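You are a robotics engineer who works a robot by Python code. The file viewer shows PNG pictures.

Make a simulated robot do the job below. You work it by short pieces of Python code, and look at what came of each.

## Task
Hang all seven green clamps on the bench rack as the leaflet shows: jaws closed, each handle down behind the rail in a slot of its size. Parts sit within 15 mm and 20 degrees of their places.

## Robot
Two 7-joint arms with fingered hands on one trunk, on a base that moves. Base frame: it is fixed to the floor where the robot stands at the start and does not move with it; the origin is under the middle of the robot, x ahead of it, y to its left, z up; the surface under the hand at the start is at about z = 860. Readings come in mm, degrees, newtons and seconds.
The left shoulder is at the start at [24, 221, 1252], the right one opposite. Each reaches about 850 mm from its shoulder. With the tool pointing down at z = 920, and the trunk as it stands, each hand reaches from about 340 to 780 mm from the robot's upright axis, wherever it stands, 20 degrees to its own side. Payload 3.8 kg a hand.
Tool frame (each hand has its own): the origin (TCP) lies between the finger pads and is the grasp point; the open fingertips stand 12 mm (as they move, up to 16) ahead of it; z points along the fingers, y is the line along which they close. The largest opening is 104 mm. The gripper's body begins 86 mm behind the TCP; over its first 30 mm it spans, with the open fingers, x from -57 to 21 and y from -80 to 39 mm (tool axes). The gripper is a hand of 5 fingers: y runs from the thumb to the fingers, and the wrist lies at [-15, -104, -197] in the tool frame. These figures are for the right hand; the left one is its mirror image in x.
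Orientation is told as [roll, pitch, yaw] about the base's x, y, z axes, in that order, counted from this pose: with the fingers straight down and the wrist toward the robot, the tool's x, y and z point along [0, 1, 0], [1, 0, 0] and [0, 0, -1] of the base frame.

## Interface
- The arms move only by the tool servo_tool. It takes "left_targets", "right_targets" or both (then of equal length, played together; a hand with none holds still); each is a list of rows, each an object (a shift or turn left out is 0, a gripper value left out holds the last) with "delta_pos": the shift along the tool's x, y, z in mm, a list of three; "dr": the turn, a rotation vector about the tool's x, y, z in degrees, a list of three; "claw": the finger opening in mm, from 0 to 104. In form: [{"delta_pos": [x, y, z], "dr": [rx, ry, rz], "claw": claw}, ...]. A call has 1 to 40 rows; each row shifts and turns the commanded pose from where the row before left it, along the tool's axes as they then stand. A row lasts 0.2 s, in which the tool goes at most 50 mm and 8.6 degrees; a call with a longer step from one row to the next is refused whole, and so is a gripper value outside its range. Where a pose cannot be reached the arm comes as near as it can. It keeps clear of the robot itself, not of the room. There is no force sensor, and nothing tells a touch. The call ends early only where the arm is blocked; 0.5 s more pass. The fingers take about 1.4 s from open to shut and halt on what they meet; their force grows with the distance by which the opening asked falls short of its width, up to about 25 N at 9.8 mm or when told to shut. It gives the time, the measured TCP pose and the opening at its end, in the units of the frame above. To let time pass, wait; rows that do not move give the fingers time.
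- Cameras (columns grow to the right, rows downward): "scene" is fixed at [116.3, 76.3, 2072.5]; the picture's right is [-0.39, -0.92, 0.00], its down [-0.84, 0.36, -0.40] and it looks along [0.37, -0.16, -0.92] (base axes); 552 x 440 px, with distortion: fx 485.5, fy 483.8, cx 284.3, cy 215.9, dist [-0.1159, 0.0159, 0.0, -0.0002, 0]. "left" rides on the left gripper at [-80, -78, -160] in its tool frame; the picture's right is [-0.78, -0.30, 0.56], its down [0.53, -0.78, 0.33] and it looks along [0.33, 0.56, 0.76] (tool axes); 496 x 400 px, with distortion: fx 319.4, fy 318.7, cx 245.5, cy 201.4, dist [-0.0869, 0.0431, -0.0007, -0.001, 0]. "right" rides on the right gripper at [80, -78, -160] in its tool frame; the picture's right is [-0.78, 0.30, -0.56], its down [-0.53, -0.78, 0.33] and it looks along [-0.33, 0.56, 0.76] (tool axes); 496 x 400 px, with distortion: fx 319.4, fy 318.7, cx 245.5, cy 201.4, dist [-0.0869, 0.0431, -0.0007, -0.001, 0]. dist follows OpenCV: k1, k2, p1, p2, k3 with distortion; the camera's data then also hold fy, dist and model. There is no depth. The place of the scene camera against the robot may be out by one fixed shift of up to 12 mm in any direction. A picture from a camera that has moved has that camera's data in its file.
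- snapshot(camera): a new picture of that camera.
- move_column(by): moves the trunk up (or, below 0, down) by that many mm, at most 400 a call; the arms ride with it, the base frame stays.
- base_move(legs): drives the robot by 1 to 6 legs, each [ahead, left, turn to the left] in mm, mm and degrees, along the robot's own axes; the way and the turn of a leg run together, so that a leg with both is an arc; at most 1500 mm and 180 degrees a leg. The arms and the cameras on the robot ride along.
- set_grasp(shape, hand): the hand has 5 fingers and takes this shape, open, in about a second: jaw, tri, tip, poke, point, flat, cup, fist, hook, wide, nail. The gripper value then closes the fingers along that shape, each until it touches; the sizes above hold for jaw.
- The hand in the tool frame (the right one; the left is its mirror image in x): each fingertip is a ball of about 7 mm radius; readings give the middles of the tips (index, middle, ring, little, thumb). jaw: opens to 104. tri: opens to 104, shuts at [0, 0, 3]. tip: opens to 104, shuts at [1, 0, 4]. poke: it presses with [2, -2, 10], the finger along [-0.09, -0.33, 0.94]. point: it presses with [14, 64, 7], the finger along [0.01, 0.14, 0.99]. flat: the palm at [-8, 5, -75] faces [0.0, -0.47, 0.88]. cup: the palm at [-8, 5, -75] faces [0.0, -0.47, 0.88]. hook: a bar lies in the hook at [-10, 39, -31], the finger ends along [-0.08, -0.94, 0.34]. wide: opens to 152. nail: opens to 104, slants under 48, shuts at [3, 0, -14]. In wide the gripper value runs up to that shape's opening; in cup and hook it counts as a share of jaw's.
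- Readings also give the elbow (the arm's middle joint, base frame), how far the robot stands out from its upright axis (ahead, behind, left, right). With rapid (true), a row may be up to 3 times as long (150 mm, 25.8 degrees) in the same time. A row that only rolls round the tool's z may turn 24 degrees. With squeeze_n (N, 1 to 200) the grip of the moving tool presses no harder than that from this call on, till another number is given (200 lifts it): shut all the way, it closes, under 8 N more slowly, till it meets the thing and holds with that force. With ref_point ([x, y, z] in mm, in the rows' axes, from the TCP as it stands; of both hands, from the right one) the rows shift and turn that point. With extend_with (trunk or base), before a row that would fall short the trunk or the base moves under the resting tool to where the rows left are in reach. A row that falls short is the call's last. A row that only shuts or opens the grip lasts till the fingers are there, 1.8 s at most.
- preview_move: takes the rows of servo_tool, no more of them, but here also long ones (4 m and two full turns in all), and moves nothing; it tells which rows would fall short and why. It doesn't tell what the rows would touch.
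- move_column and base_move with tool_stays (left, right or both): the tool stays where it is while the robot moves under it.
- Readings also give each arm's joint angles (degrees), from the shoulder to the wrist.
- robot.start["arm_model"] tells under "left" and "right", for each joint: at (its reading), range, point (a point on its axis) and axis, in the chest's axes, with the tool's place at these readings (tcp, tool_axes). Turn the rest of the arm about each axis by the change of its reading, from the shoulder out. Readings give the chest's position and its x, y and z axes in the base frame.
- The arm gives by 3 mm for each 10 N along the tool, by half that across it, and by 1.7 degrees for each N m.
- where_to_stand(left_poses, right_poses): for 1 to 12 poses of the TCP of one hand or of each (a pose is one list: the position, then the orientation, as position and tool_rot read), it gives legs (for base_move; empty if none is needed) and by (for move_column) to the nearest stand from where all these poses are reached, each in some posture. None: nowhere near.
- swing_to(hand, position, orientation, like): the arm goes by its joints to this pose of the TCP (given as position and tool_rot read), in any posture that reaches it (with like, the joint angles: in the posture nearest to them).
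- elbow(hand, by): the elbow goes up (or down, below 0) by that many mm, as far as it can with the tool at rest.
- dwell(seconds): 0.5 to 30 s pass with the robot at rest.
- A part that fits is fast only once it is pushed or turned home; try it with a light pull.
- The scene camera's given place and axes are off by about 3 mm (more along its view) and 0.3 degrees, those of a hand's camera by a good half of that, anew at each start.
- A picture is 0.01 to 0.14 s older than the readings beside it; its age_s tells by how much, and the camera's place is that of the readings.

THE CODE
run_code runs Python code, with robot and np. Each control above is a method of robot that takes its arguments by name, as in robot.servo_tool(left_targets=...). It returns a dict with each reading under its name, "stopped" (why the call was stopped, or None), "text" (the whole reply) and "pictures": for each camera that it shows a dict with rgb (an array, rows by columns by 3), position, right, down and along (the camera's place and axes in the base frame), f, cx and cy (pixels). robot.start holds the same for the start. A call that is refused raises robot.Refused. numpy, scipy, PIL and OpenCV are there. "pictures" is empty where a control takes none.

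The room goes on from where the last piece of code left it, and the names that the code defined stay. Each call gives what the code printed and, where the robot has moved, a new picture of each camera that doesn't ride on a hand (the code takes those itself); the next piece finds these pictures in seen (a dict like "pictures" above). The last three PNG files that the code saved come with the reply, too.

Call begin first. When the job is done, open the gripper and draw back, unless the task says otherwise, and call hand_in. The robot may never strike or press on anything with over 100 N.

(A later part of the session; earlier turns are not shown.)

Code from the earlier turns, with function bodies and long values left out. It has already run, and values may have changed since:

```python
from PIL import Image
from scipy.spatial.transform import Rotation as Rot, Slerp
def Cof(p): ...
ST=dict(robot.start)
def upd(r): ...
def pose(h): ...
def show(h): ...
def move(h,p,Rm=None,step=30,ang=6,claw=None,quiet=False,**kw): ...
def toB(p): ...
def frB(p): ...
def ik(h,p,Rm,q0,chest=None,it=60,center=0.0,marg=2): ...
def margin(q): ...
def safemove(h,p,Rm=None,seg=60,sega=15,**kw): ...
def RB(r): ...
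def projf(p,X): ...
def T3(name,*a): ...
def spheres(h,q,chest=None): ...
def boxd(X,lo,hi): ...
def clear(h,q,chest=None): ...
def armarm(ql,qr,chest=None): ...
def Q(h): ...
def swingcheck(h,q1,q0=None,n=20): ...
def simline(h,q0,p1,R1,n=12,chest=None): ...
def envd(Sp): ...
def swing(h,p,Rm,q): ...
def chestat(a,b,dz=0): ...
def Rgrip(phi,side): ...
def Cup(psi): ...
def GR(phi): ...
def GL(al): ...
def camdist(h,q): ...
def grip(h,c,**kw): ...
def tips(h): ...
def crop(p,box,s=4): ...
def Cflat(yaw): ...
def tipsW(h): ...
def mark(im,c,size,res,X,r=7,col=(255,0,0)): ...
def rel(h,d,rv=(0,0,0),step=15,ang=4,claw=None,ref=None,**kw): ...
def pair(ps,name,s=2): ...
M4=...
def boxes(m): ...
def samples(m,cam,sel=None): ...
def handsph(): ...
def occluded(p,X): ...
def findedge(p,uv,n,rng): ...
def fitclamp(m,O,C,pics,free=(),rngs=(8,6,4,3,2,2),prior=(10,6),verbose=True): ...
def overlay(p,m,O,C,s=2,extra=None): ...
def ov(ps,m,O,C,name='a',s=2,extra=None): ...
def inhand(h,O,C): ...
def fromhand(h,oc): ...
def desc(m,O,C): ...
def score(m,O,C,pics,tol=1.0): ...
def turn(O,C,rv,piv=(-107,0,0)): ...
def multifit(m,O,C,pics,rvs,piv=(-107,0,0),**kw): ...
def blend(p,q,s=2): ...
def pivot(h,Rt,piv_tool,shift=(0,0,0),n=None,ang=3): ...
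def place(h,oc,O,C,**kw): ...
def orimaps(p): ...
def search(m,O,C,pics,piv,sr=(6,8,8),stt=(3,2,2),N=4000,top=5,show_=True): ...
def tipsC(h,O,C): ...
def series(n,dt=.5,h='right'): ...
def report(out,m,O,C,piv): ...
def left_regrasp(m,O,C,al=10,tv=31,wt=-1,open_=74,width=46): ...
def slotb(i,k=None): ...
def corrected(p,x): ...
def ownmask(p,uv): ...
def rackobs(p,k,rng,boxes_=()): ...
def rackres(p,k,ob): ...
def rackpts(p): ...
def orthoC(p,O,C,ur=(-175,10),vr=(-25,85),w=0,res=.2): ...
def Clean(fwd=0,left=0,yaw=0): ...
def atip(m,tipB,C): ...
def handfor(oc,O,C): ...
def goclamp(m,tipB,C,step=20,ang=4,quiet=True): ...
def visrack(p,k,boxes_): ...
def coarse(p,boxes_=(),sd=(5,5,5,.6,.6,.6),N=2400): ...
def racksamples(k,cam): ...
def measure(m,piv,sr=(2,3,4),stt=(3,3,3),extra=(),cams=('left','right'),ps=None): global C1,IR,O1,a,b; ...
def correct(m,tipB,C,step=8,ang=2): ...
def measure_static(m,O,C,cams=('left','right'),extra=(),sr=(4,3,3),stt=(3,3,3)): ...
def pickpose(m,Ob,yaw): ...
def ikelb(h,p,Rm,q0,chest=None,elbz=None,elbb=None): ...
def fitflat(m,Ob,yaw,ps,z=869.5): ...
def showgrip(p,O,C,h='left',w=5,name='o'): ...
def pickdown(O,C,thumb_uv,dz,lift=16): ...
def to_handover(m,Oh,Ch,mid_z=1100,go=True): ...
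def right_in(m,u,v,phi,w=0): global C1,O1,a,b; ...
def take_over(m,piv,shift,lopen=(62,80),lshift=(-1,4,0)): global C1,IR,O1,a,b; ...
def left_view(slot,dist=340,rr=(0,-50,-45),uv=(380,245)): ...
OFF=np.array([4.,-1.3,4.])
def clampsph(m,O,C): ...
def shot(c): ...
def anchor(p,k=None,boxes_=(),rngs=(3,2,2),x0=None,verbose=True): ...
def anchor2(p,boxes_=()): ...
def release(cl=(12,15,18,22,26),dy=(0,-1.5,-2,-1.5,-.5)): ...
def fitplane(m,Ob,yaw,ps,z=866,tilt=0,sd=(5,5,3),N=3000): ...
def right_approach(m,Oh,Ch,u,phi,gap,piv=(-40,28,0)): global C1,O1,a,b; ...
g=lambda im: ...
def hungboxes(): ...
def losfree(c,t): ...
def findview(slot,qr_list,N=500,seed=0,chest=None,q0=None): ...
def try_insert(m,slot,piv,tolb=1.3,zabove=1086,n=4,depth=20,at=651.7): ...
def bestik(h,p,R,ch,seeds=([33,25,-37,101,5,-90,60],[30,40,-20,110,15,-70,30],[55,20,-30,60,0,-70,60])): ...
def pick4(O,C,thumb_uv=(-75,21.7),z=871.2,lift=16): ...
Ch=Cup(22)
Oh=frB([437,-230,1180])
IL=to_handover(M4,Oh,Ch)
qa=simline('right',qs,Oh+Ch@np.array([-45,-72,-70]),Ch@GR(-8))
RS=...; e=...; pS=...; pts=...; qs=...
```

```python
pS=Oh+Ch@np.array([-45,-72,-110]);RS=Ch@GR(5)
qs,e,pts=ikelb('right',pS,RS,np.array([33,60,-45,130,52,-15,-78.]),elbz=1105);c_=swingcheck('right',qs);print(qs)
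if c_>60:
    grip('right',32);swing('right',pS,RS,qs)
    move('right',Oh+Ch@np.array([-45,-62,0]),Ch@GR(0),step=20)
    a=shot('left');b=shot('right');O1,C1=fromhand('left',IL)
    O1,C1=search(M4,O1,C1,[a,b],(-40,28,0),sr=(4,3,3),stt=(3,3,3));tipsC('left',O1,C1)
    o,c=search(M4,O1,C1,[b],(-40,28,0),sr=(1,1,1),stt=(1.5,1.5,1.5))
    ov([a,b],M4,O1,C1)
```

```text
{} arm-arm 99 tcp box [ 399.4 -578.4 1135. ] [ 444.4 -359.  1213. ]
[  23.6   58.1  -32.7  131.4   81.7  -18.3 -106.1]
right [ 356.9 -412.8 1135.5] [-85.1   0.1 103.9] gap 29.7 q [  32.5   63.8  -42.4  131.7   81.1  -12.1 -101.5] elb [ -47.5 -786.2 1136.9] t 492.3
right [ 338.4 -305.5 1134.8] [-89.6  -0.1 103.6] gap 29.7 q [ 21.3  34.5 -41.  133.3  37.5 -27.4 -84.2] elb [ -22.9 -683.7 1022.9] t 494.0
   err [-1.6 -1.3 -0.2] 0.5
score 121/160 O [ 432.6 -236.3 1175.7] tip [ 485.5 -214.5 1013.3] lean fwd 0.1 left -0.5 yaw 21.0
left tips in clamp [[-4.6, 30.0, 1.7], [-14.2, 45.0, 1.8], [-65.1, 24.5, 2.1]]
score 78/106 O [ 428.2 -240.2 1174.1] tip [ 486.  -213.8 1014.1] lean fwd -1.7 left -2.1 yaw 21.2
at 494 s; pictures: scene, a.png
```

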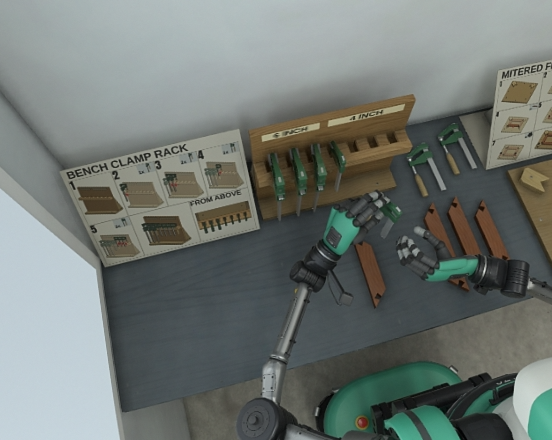

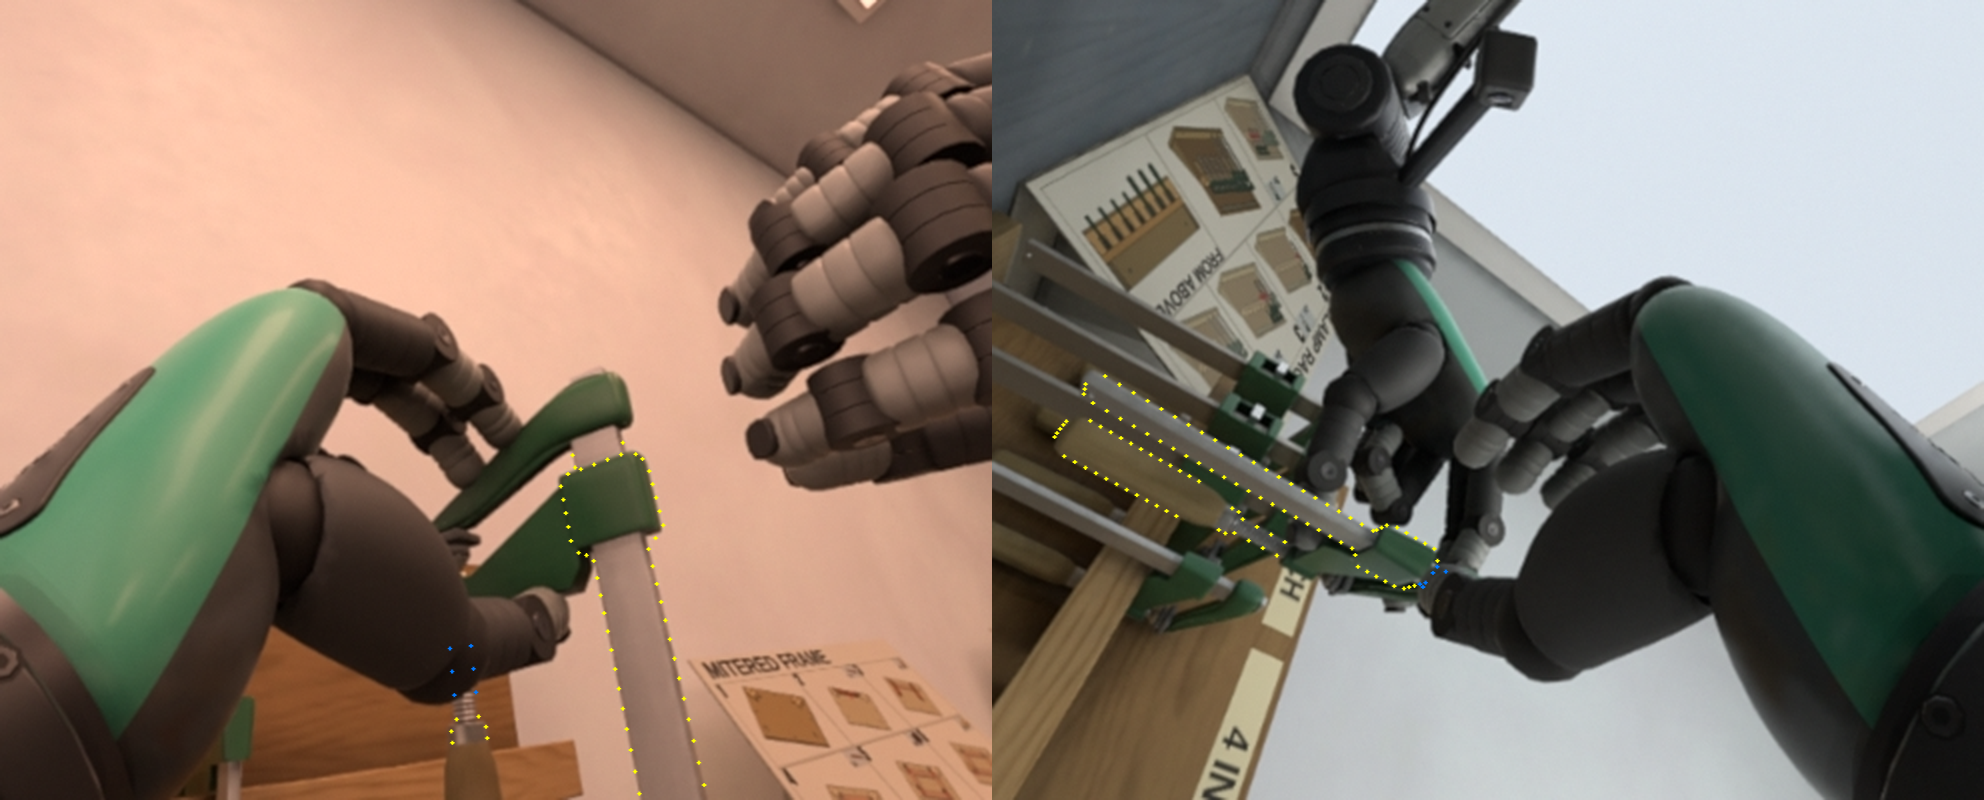

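```python
right_in(M4,-45.5,8,-8,w=1);show('right')
```

```text
score 98/124 O [ 432.1 -235.8 1177.3] tip [ 484.9 -214.5 1014.9] lean fwd 0.1 left -0.4 yaw 20.7
[[-52.2, 14.2, 22.0], [-36.1, 12.0, 22.0], [-20.6, 4.7, 21.9], [-7.1, -9.0, 24.1], [-46.7, 12.2, -25.4]]
score 78/97 O [ 433.1 -234.6 1178.4] tip [ 483.3 -216.1 1014.8] lean fwd 1.0 left 0.7 yaw 21.1
right tips in clamp [[-52.8, 14.1, 21.8], [-36.7, 11.6, 21.5], [-47.8, 11.7, -25.6]]
right [ 403.8 -293.  1130. ] [-98.1  -0.3 102.8] gap 29.7 q [ 30.9  31.  -49.  117.5  39.2 -12.1 -90.3] elb [  15.5 -673.1 1029.3] t 496.2
at 496 s; pictures: scene, a.png
```

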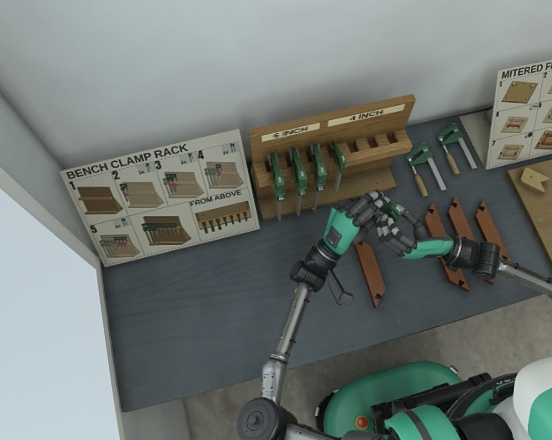

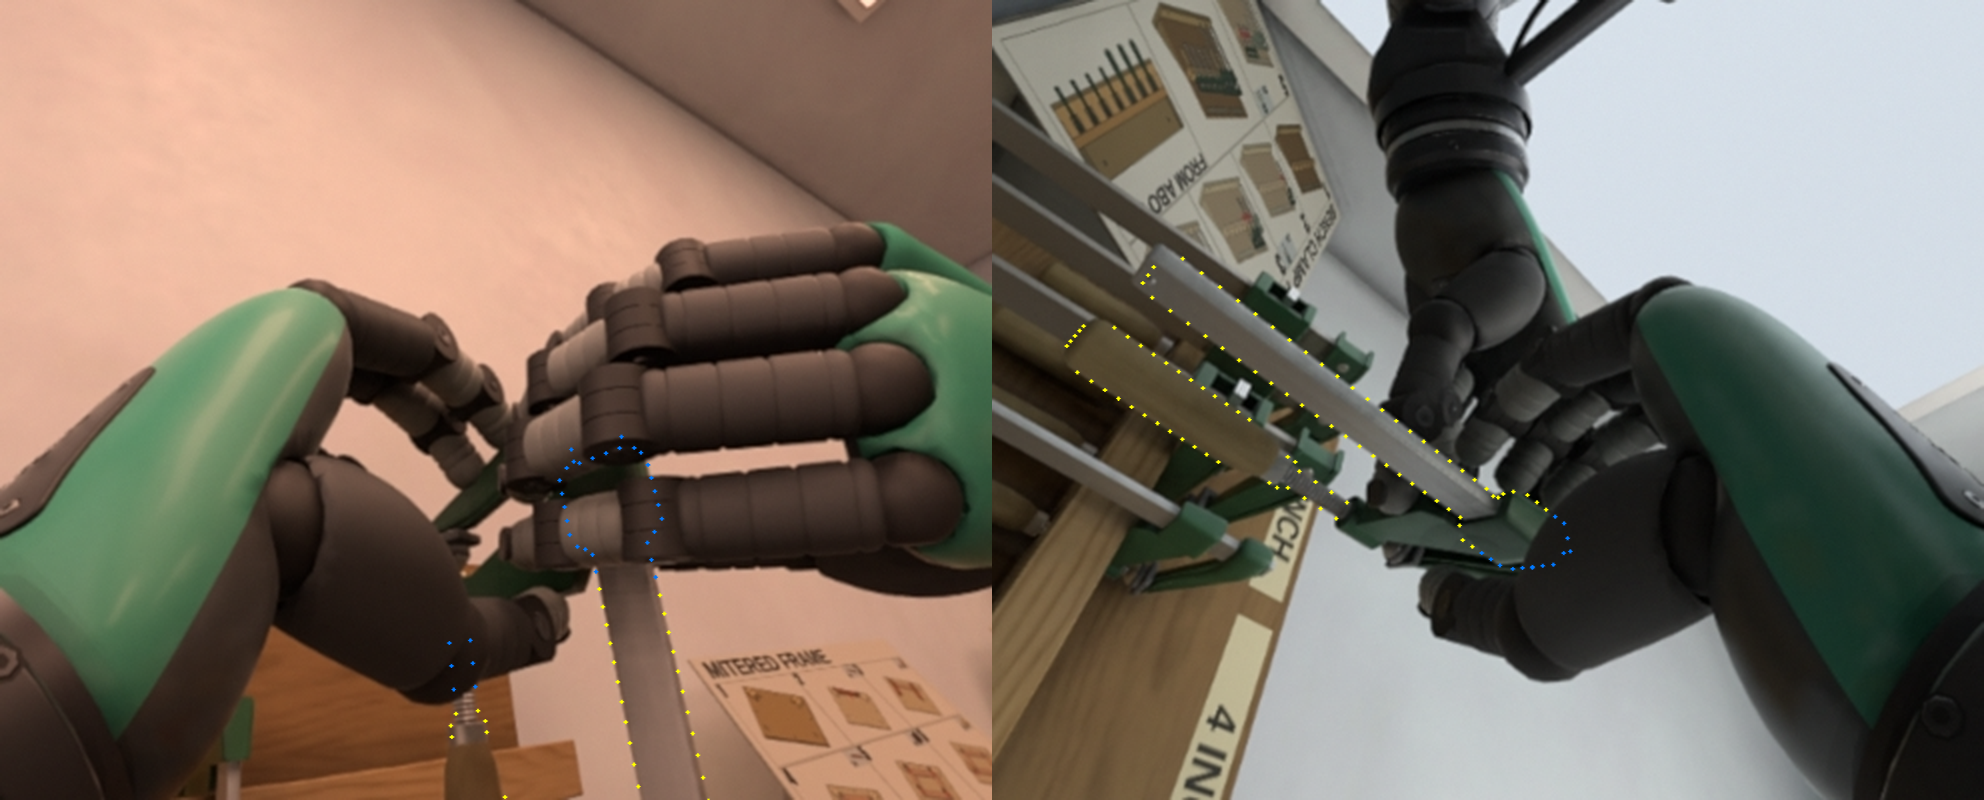

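```python
take_over(M4,(-45,13,0),(1.3,1.3,2),lopen=(48,64),lshift=(0,3,0))
o1=series(3,1.2);o,c=report(o1,M4,O1,C1,(-45,15,0))
```

```text
right B [ 440.8 -230.3 1129.5] [-98.1  -0.4 102.8] gap 29.7 err [-0.7  0.6 -1.8]
right jaw 6.0 [[4.5, 6.4, 4.2], [-10.6, 7.8, 3.8], [-27.9, 5.9, 1.1], [-43.4, 5.6, -11.9], [0.3, -14.8, 3.5]]
score 92/120 O [ 434.2 -238.4 1176. ] tip [ 482.3 -211.2 1013. ] lean fwd 1.4 left -1.5 yaw 23.9
left B [ 464.4 -218.8 1141.6] [-89.9 -78.1  13.4] gap 65.2 err [ 1.2 -0.7  0.7]
502.2 [  4.7   6.6   4.3 -11.5   5.1   4.9   0.9 -12.7   1.2] score 65/86 O [ 440.2 -246.6 1176.2] tip [ 453.7 -198.  1011.6] lean fwd 13.2 left -8.6 yaw 25.6
503.4 [  4.7   6.6   4.3 -11.5   5.1   4.9   0.  -12.7   2.4] score 64/85 O [ 438.5 -248.1 1175.9] tip [ 454.4 -199.6 1011.5] lean fwd 12.5 left -8.7 yaw 25.2
504.6 [  5.5   5.3   2.4  -7.6   6.3   4.2  -0.6 -13.8   2.4] score 68/86 O [ 435.3 -247.6 1175. ] tip [ 458.3 -207.6 1009.1] lean fwd 10.0 left -5.7 yaw 24.9
score 89/118 O [ 438.3 -242.8 1174.9] tip [ 461.  -204.6 1008.6] lean fwd 10.2 left -5.4 yaw 24.1
left tips in clamp [[8.8, 32.7, 8.7], [8.3, 49.6, 8.5], [-69.6, 34.3, -1.9]]
[[-50.4, 17.1, 7.9], [-37.6, 15.5, 10.9], [-19.2, 6.2, 10.7], [-8.5, -10.4, 12.0], [-41.8, 14.4, -10.0]]
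505.8 [  6.9   6.1   3.1 -12.    6.2   2.8  -3.5 -14.7   1.8] score 74/88 O [ 434.7 -244.8 1176.9] tip [ 464.8 -211.3 1010.8] lean fwd 7.6 left -3.7 yaw 24.0
507.0 [  7.3   6.4   3.8 -12.    6.2   2.8  -1.6 -14.1   1.4] score 71/89 O [ 434.5 -244.9 1176.5] tip [ 465.1 -207.9 1011.1] lean fwd 7.5 left -5.0 yaw 23.9
508.2 [  7.7   6.7   3.5 -12.    6.2   2.8  -0.5 -13.4   2.3] score 71/89 O [ 435.5 -245.4 1175.7] tip [ 464.3 -205.1 1010.8] lean fwd 8.2 left -6.4 yaw 23.1
at 508 s; pictures: scene, a.png
```

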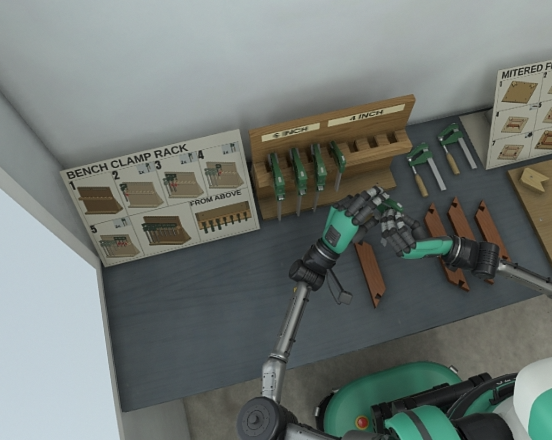

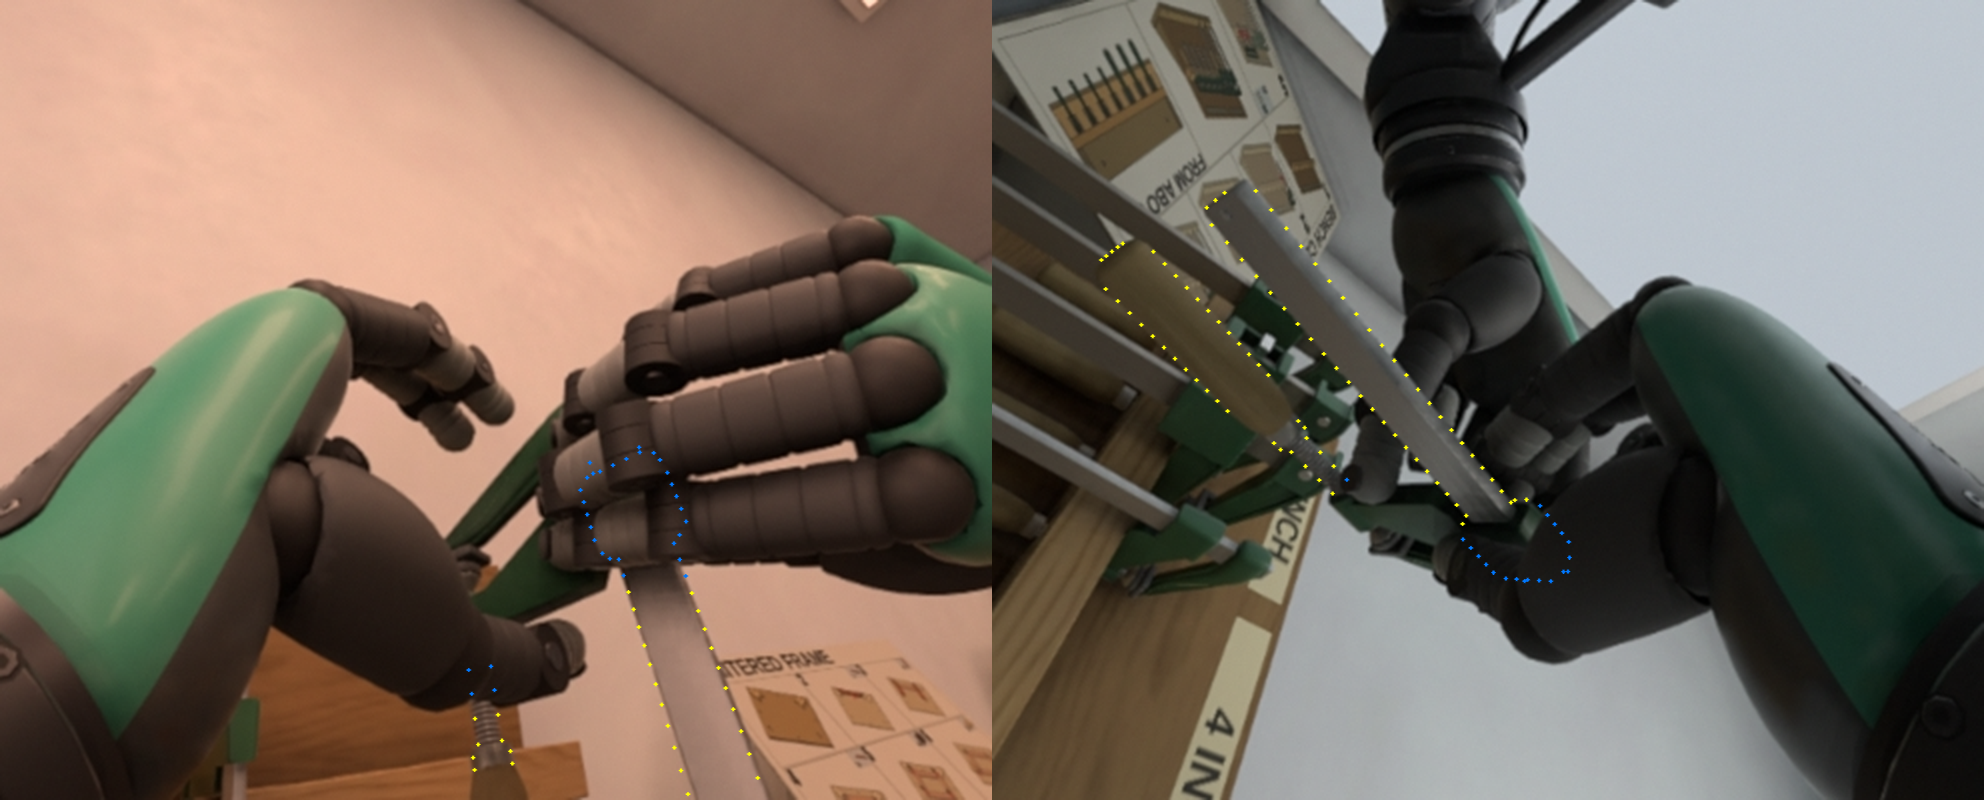

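```python
rel('left',[0,0,-3],claw=74)
o1=series(5,1.2);o,c=report(o1,M4,o,c,(-45,15,0))
a=shot('left');b=shot('right');O1,C1=search(M4,o,c,[a,b],(-45,15,0),sr=(2,2,3),stt=(2,2,2));tipsC('left',O1,C1);print(((tipsW('right')-O1)@C1).round(1).tolist());ov([a,b],M4,O1,C1)
```

```text
left B [ 463.6 -219.8 1137.4] [-89.8 -78.1  13.4] gap 74.6 err [-0.8 -1.1 -1.2]
510.1 [  6.6   7.2   4.3 -12.    6.2   2.8  -1.5 -14.4   2.3] score 66/87 O [ 434.2 -248.  1175.2] tip [ 464.5 -202.9 1011.8] lean fwd 8.0 left -8.8 yaw 20.9
511.3 [  6.6   7.2   4.3 -12.    6.2   2.8  -1.5 -14.4   2.3] score 67/88 O [ 434.5 -247.7 1175.1] tip [ 464.8 -202.4 1011.8] lean fwd 8.0 left -8.9 yaw 20.7
512.5 [  6.6   7.2   4.3 -12.    6.2   2.8  -1.5 -14.4   2.3] score 66/87 O [ 433.5 -249.7 1175.1] tip [ 463.4 -203.4 1012. ] lean fwd 8.1 left -9.3 yaw 20.9
513.7 [  3.1   7.1   3.4 -11.6   5.4   2.9  -0.3 -13.    1.7] score 71/88 O [ 435.3 -251.8 1174. ] tip [ 460.4 -191.2 1014.9] lean fwd 10.4 left -16.0 yaw 16.3
514.9 [  7.6   6.2   2.6 -11.6   5.4   2.9  -0.3 -13.    1.7] score 66/88 O [ 435.8 -247.7 1175.2] tip [ 458.4 -206.3 1009.7] lean fwd 11.2 left -9.3 yaw 15.6
score 90/116 O [ 439.8 -241.7 1177.1] tip [ 458.2 -206.9 1009.5] lean fwd 12.6 left -7.0 yaw 15.5
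left tips in clamp [[8.4, 27.8, 12.3], [7.4, 46.1, 14.3], [-78.5, 34.6, -3.0]]
[[-54.6, 16.8, 8.0], [-36.3, 11.1, 10.1], [-20.8, 3.5, 10.9], [-11.7, -12.6, 9.7], [-43.8, 15.2, -9.8]]
at 515 s; pictures: scene, a.png
```

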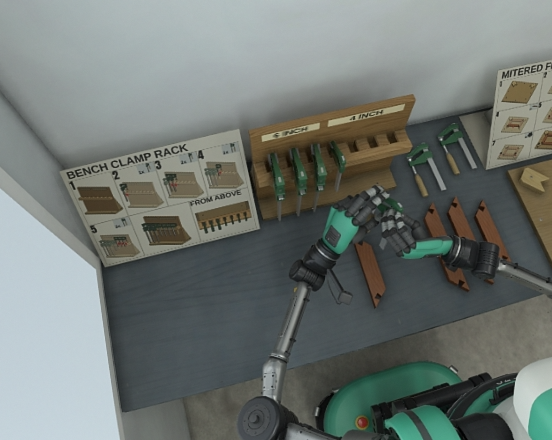

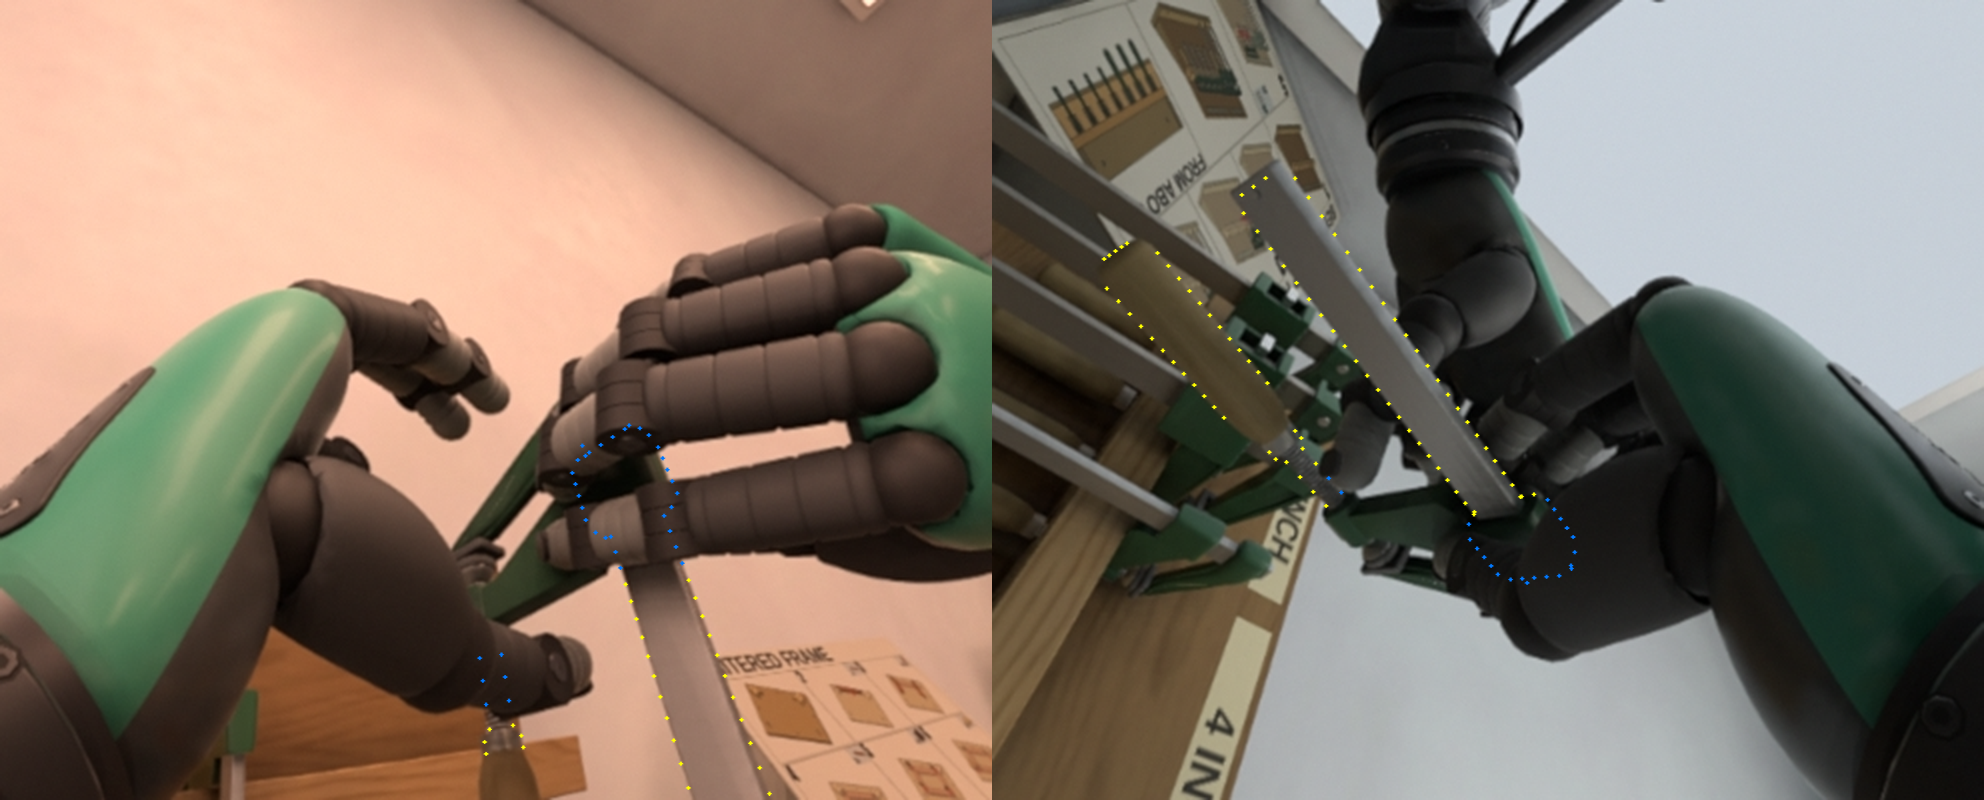

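```python
o1=series(6,1.2);o,c=report(o1,M4,O1,C1,(-45,15,0))
a=shot('left');b=shot('right');O1,C1=search(M4,o,c,[a,b],(-45,15,0),sr=(2,2,3),stt=(2,2,2));tipsC('left',O1,C1);print(((tipsW('right')-O1)@C1).round(1).tolist())
```

```text
516.1 [  7.    7.    2.8 -12.    6.4   3.3  -0.3 -13.    1.7] score 71/91 O [ 437.9 -244.1 1174.9] tip [ 461.3 -200.8 1009.9] lean fwd 11.1 left -10.7 yaw 13.5
517.3 [  7.    7.    2.8 -12.    6.4   3.3  -0.3 -13.    1.7] score 70/91 O [ 438.  -244.3 1174.8] tip [ 461.3 -200.8 1009.9] lean fwd 11.1 left -10.8 yaw 13.5
518.5 [  7.5   7.2   3.9 -11.8   6.2   3.6  -0.3 -13.    1.7] score 65/91 O [ 438.2 -243.8 1174.6] tip [ 463.  -199.1 1010.3] lean fwd 10.6 left -11.1 yaw 13.7
519.7 [  9.5   6.1   4.1 -11.8   6.2   3.6  -0.8 -14.    2.6] score 69/92 O [ 439.5 -240.7 1175.2] tip [ 463.7 -205.1 1008.6] lean fwd 10.7 left -7.6 yaw 14.4
520.9 [  5.9   7.1   3.5 -11.8   6.2   3.6  -1.4 -13.    1.9] score 72/91 O [ 438.5 -244.2 1175.3] tip [ 462.  -197.5 1011.3] lean fwd 11.0 left -11.6 yaw 14.5
522.1 [  5.9   7.1   3.5 -11.8   6.2   3.6  -1.4 -13.    1.9] score 71/91 O [ 438.5 -244.  1175.3] tip [ 462.  -197.5 1011.3] lean fwd 11.0 left -11.6 yaw 14.4
score 94/114 O [ 439.6 -243.6 1177.6] tip [ 458.1 -202.2 1011.6] lean fwd 12.5 left -8.9 yaw 16.7
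left tips in clamp [[7.0, 29.1, 13.6], [5.7, 47.4, 15.1], [-79.4, 34.6, -4.7]]
[[-54.1, 17.6, 8.8], [-37.3, 12.4, 11.2], [-23.4, 4.7, 11.0], [-12.8, -12.2, 9.7], [-43.4, 15.3, -9.7]]
at 522 s; pictures: scene
```

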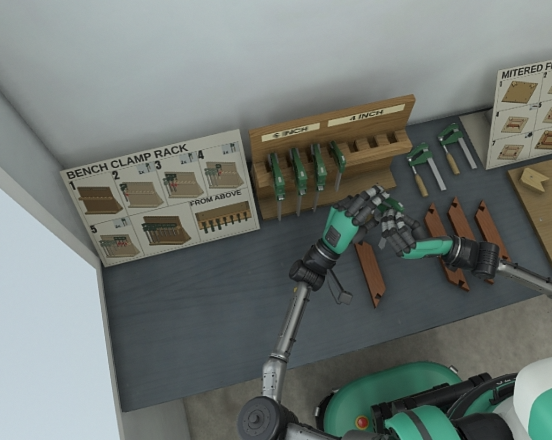

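```python
IR=inhand('right',O1,C1)
RV=RB([-20,-72,-6])
def viewpos(slot): return frB([511,-57+slotb(slot)-slotb(4),1177])
def left_view2(slot,go=True):
    p0,Ra=pose('left');p1=p0+Ch@np.array([0,0,75]);pv=viewpos(slot)
    p2=frB([toB(p1)[0]+10,max(toB(p1)[1],toB(pv)[1])+20,1172])
    q1=simline('left',Q('left'),p1,Ra);q2=simline('left',q1,p2,Ra@Rot.from_rotvec(Rot.from_matrix(Ra.T@RV).as_rotvec()*.5).as_matrix());q3=simline('left',q2,pv,RV)
    print([round(armarm(q,Q('right'))) for q in(q1,q2,q3)])
    return p1,p2,pv,Ra,(q1,q2,q3)
p1,p2,pv,Ra,qq=left_view2(5)
```

```text
left line: q [ 32.   61.1 -50.1  95.9  32.5  57.5  51.9] err 0.1 margin 48 clear (47, 'hung0') elbow [  64.3  155.8 1120.5]
left line: q [ 19.8  79.7 -38.  112.   57.3  43.9  28.7] err 0.0 margin 32 clear (63, 'hung0') elbow [  11.7  195.1 1191.8]
left line: q [ 19.2  63.3 -26.9 116.8 101.   19.9 -33.8] err 0.0 margin 27 clear (34, 'hung0') elbow [  35.   165.9 1121.9]
[28, 92, 76]
at 522 s; pictures: none, as the robot has not moved
```

```python
def left_go(p1,p2,pv,Ra):
    move('left',p1,Ra,step=20,quiet=True)
    safemove('left',p2,Ra@Rot.from_rotvec(Rot.from_matrix(Ra.T@RV).as_rotvec()*.5).as_matrix(),seg=80,sega=22) and safemove('left',pv,RV,seg=80,sega=22)
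left_go(p1,p2,pv,Ra)
b=shot('right');O1,C1=fromhand('right',IR);O1,C1=search(M4,O1,C1,[b],(-45,15,0),sr=(3,3,3),stt=(1.,1.,1.));IR=inhand('right',O1,C1);tips('right')
print('IR',IR[0],Rot.from_matrix(IR[1]@GR(0)).as_rotvec(degrees=True))
goclamp(M4,np.array([545,slotb(5)-15,1110])-OFF,Clean(3,0,7));tips('right')
goclamp(M4,np.array([638,slotb(5),1104])-OFF,Clean(0,0,3));tips('right');show('right')
tip=measure(M4,(-45,15,0));print(tip)
```

```text
left [ 429.8 -149.6 1171.5] [-50.2 -76.3  -5.2] gap 74.9 q [ 18.5  78.7 -36.3 111.5  55.9  43.6  29.4] elb [  41.2  192.  1188.2] t 525.1
   err [ 1.  -1.3 -0.5] 0.3
left [ 492.1 -175.7 1176.5] [-20.3 -71.9 -13.7] gap 74.9 q [ 18.5  62.9 -26.  116.7 100.8  19.5 -33.8] elb [  55.5  158.7 1119. ] t 526.7
   err [ 1.2  1.6 -0.5] 0.2
score 69/93 O [ 437.1 -246.6 1174.9] tip [ 461.4 -197.2 1011.8] lean fwd 10.7 left -12.3 yaw 15.2
right jaw 3.3 [[6.1, 6.9, 2.9], [-9.7, 5.0, 2.1], [-28.2, 3.3, -0.6], [-42.4, 0.8, -12.7], [0.1, -13.0, 3.0]]
IR [-45.9 -13.7  -2.9] [ 7.5 14.6 14.3]
right jaw 3.1 [[6.1, 6.9, 2.9], [-10.0, 5.3, 3.5], [-28.2, 3.3, -0.6], [-42.4, 0.8, -12.7], [0.1, -13.0, 3.0]]
right [ 551.7 -302.6 1219.9] [-103.9   14.9   90.6] gap 3.5 q [ 55.3  16.2 -48.4  91.6  37.4 -23.5 -97.8] elb [ 125.  -616.6 1094. ] t 529.9
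   err [-1.7  1.5  3.3] 0.2
right jaw 3.5 [[6.1, 6.9, 2.9], [-10.0, 5.3, 3.5], [-27.4, 3.0, 0.2], [-42.4, 0.8, -12.7], [-0.5, -13.8, 2.4]]
right [ 551.7 -302.6 1219.9] [-103.9   14.9   90.6] gap 3.5 q [ 55.3  16.2 -48.4  91.6  37.4 -23.5 -97.8] elb [ 125.  -616.6 1094. ] t 529.9
left anchor 100/107 [5.0, 1.2, 2.7, 0.1, -0.1, -0.1] right anchor 63/64 [1.8, 0.7, 4.5, 0.1, -0.4, -0.2] score 135/167 O [ 579.7 -223.2 1270.6] tip [ 630.4 -225.4 1106.1] lean fwd 2.1 left 1.9 yaw 3.2
IR [-45.1 -11.4   0.2] [ 6.5 17.2 12.5]
[ 630.4 -225.4 1106.1]
at 530 s; pictures: scene, a.png
```

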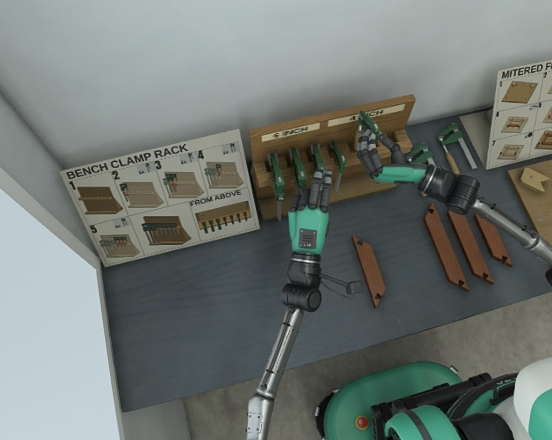

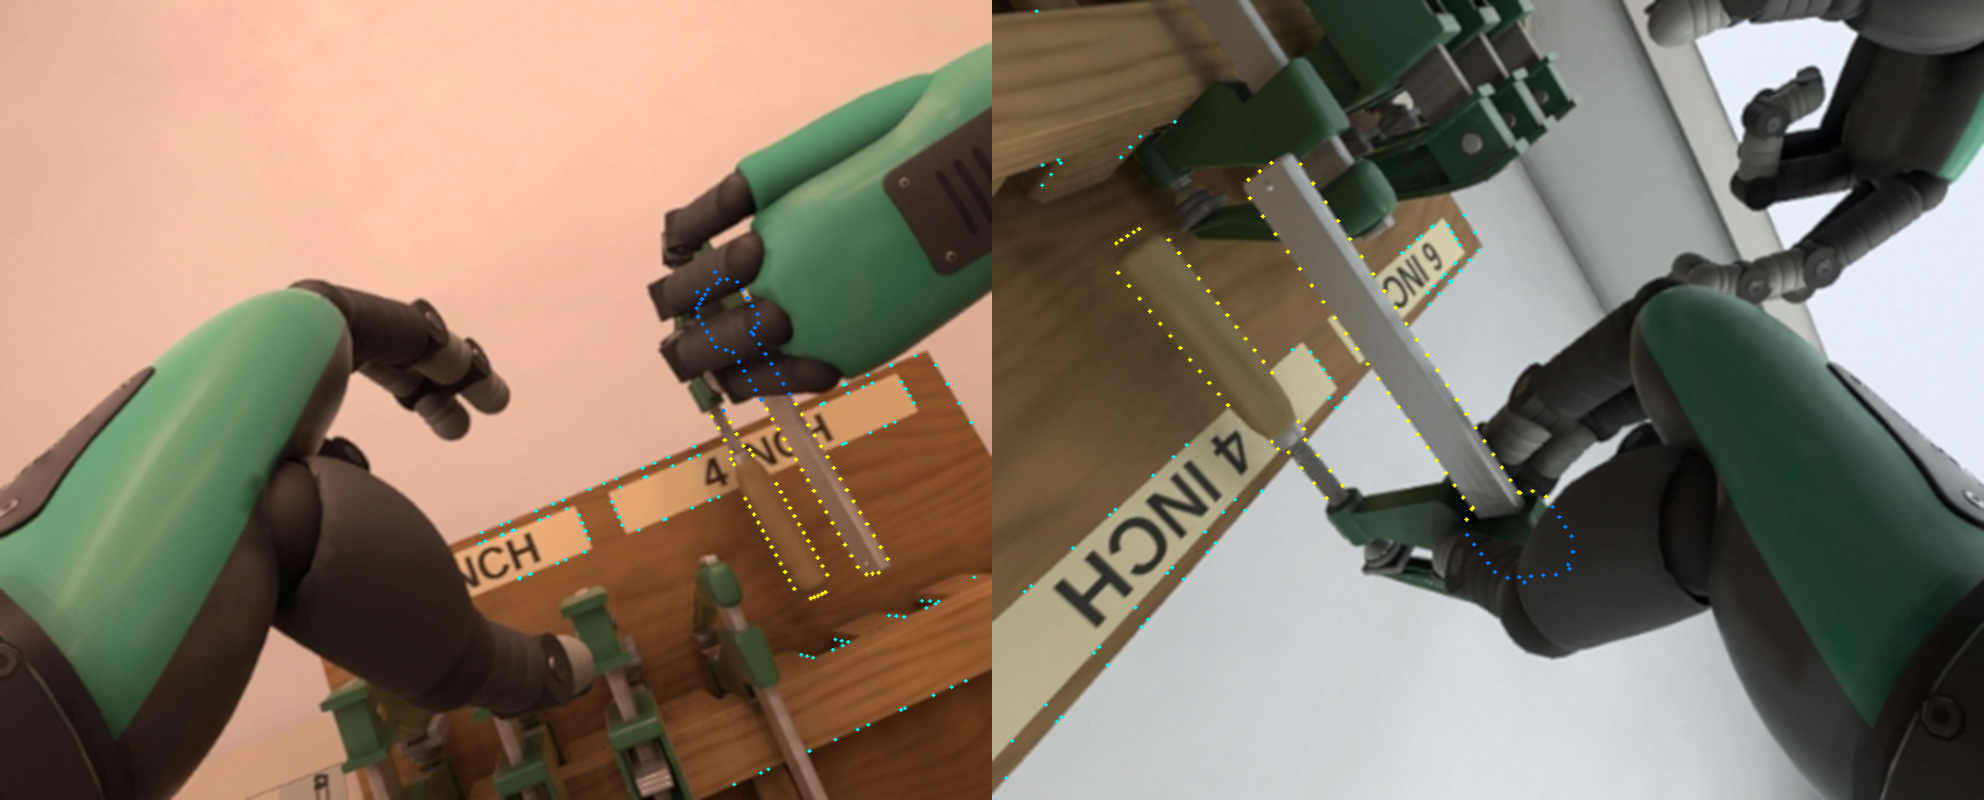

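```python
correct(M4,[650.5,slotb(5),1089],Clean(0,-0.5,3))
upd(robot.dwell(seconds=.5));tip=measure(M4,(-45,15,0),sr=(2,2,3),stt=(2,2,2));tips('right')
ok=try_insert(M4,5,(-45,15,0),tolb=1.0,zabove=1082,depth=14,at=651);print(ok)
Image.fromarray(crop(a,(340,230,470,350),7)).save('b.png')
```

```text
right B [ 606.9 -225.7 1199.8] [-106.3   12.8   90. ] gap 3.5 err [ 2.1  0.6 -1.5]
left anchor 71/73 [4.9, 1.0, 2.9, 0.1, -0.1, -0.1] right anchor 63/64 [2.1, -0.0, 5.0, -0.0, -0.6, -0.2] score 137/164 O [ 595.6 -229.9 1249.9] tip [ 652.8 -224.7 1087.7] lean fwd -0.2 left -0.7 yaw 3.2
IR [-44.3 -11.9  -0.2] [ 6.3 17.2 12.8]
right jaw 3.5 [[6.1, 6.9, 2.9], [-11.0, 4.7, 3.1], [-27.1, 2.2, 0.0], [-42.4, 0.8, -12.7], [-0.5, -13.8, 2.4]]
right B [ 605.2 -228.  1194.6] [-106.4   12.7   89.8] gap 4.0 err [ 0.2 -1.6  0.4]
left anchor 70/73 [4.9, 0.8, 2.9, 0.1, -0.1, -0.0] right anchor 63/64 [3.1, 0.0, 4.3, 0.1, -0.5, -0.3] score 136/166 O [ 594.9 -231.3 1243.8] tip [ 645.6 -222.9 1079.5] lean fwd 2.1 left -1.2 yaw 4.9
IR [-44.4 -10.3  -0.4] [ 4.5 19.  13.6]
right B [ 610.7 -229.4 1195.6] [-106.4   12.7   89.8] gap 3.0 err [ 0.2  1.  -1.5]
left anchor 66/69 [5.1, 0.9, 2.8, 0.1, -0.1, -0.0] right anchor 61/61 [2.6, 0.2, 4.8, 0.0, -0.5, -0.1] score 77/162 O [ 605.4 -223.1 1247.3] tip [ 653.3 -239.5 1082.8] lean fwd 3.1 left 6.6 yaw 2.2
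IR [-46.1  -2.9   7.5] [ 5.7 21.2  5.7]
right B [ 606.  -215.5 1195.7] [-106.3   12.7   90.1] gap 3.6 err [-2.4 -0.2  0.9]
left anchor 68/70 [3.5, 1.5, 2.5, 0.1, -0.1, 0.0] right anchor 61/61 [2.5, -0.0, 4.3, 0.0, -0.5, -0.2] score 133/158 O [ 599.7 -218.2 1248.3] tip [ 636.6 -214.4 1080.2] lean fwd 6.8 left -0.1 yaw 3.5
IR [-46.4 -11.6   5.1] [ 5.6 24.  13. ]
right B [ 618.2 -225.8 1198.4] [-106.3   12.9   90.1] gap 3.7 err [-2.2  0.7  0.9]
left anchor 73/74 [3.4, 1.5, 2.6, 0.1, -0.1, 0.0] right anchor 52/52 [2.1, -0.5, 4.3, 0.0, -0.5, -0.4] score 80/157 O [ 612.4 -222.7 1250.3] tip [ 655.9 -239.2 1084.5] lean fwd 4.6 left 6.3 yaw 1.3
IR [-46.5  -5.3   6.8] [ 6.5 22.6  6.2]
False
at 536 s; pictures: scene, a.png, b.png
```

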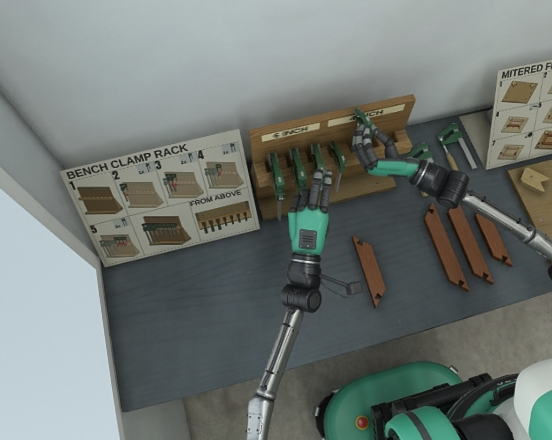

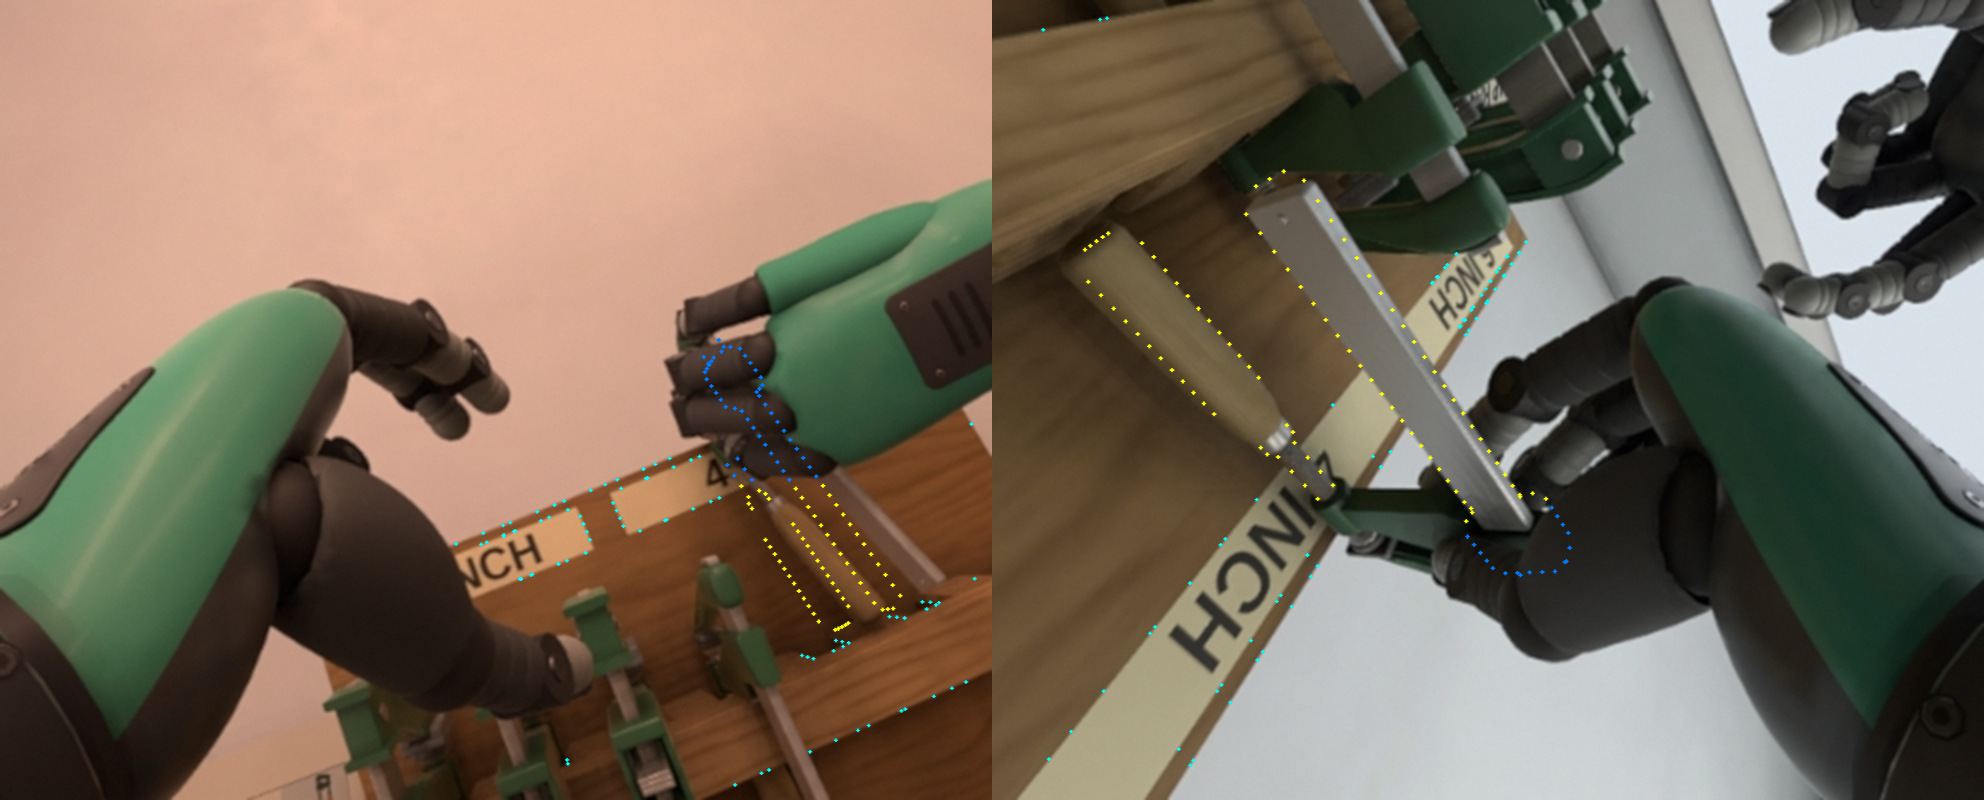

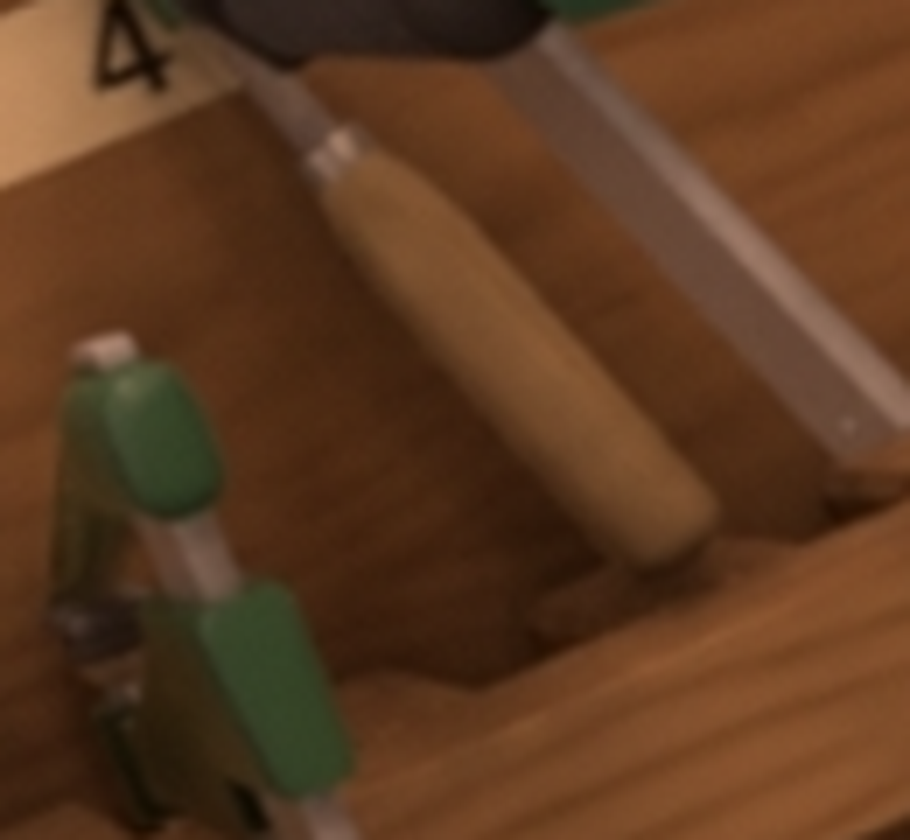

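```python
ps=[a,b]
O2,C2=search(M4,O1,C1,ps,(-45,15,0),sr=(5,7,5),stt=(2,2,2),N=6000)
O2,C2=search(M4,O2,C2,ps,(-45,15,0),sr=(3,3,3),stt=(2,2,2),N=4000)
tips('right')
p_,R_=pose('right');Rr=Cof(b)@Cof(b['raw']).T;pa=b['position']+Rr@(p_-np.array(b['raw']['position']));Ra_=Rr@R_
print(((np.array(ST['right_fingertips'])@Ra_.T+pa-O2)@C2).round(1).tolist())
IR2=(Ra_.T@(O2-pa),Ra_.T@C2);print('IR',IR2[0],Rot.from_matrix(IR2[1]@GR(0)).as_rotvec(degrees=True))
Image.fromarray(np.hstack([overlay(p,M4,O2,C2,2) for p in ps])).save('a.png')
```

```text
score 125/153 O [ 615.5 -220.6 1251. ] tip [ 642.2 -251.  1083.7] lean fwd 10.3 left 11.8 yaw 3.0
score 125/153 O [ 615.5 -220.6 1251. ] tip [ 642.2 -251.  1083.7] lean fwd 10.3 left 11.8 yaw 3.0
right jaw 3.7 [[12.1, 3.7, 3.1], [-12.5, 5.2, 3.4], [-26.8, 4.9, 0.5], [-41.4, 4.3, -11.6], [-1.1, -14.0, 3.2]]
[[-55.2, 21.6, 6.0], [-33.6, 10.0, 7.9], [-22.4, 0.6, 7.8], [-15.4, -17.0, 6.8], [-42.9, 15.9, -11.5]]
IR [-46.6  -3.8  10.3] [ 2.6 28.7  1.8]
at 536 s; pictures: a.png
```

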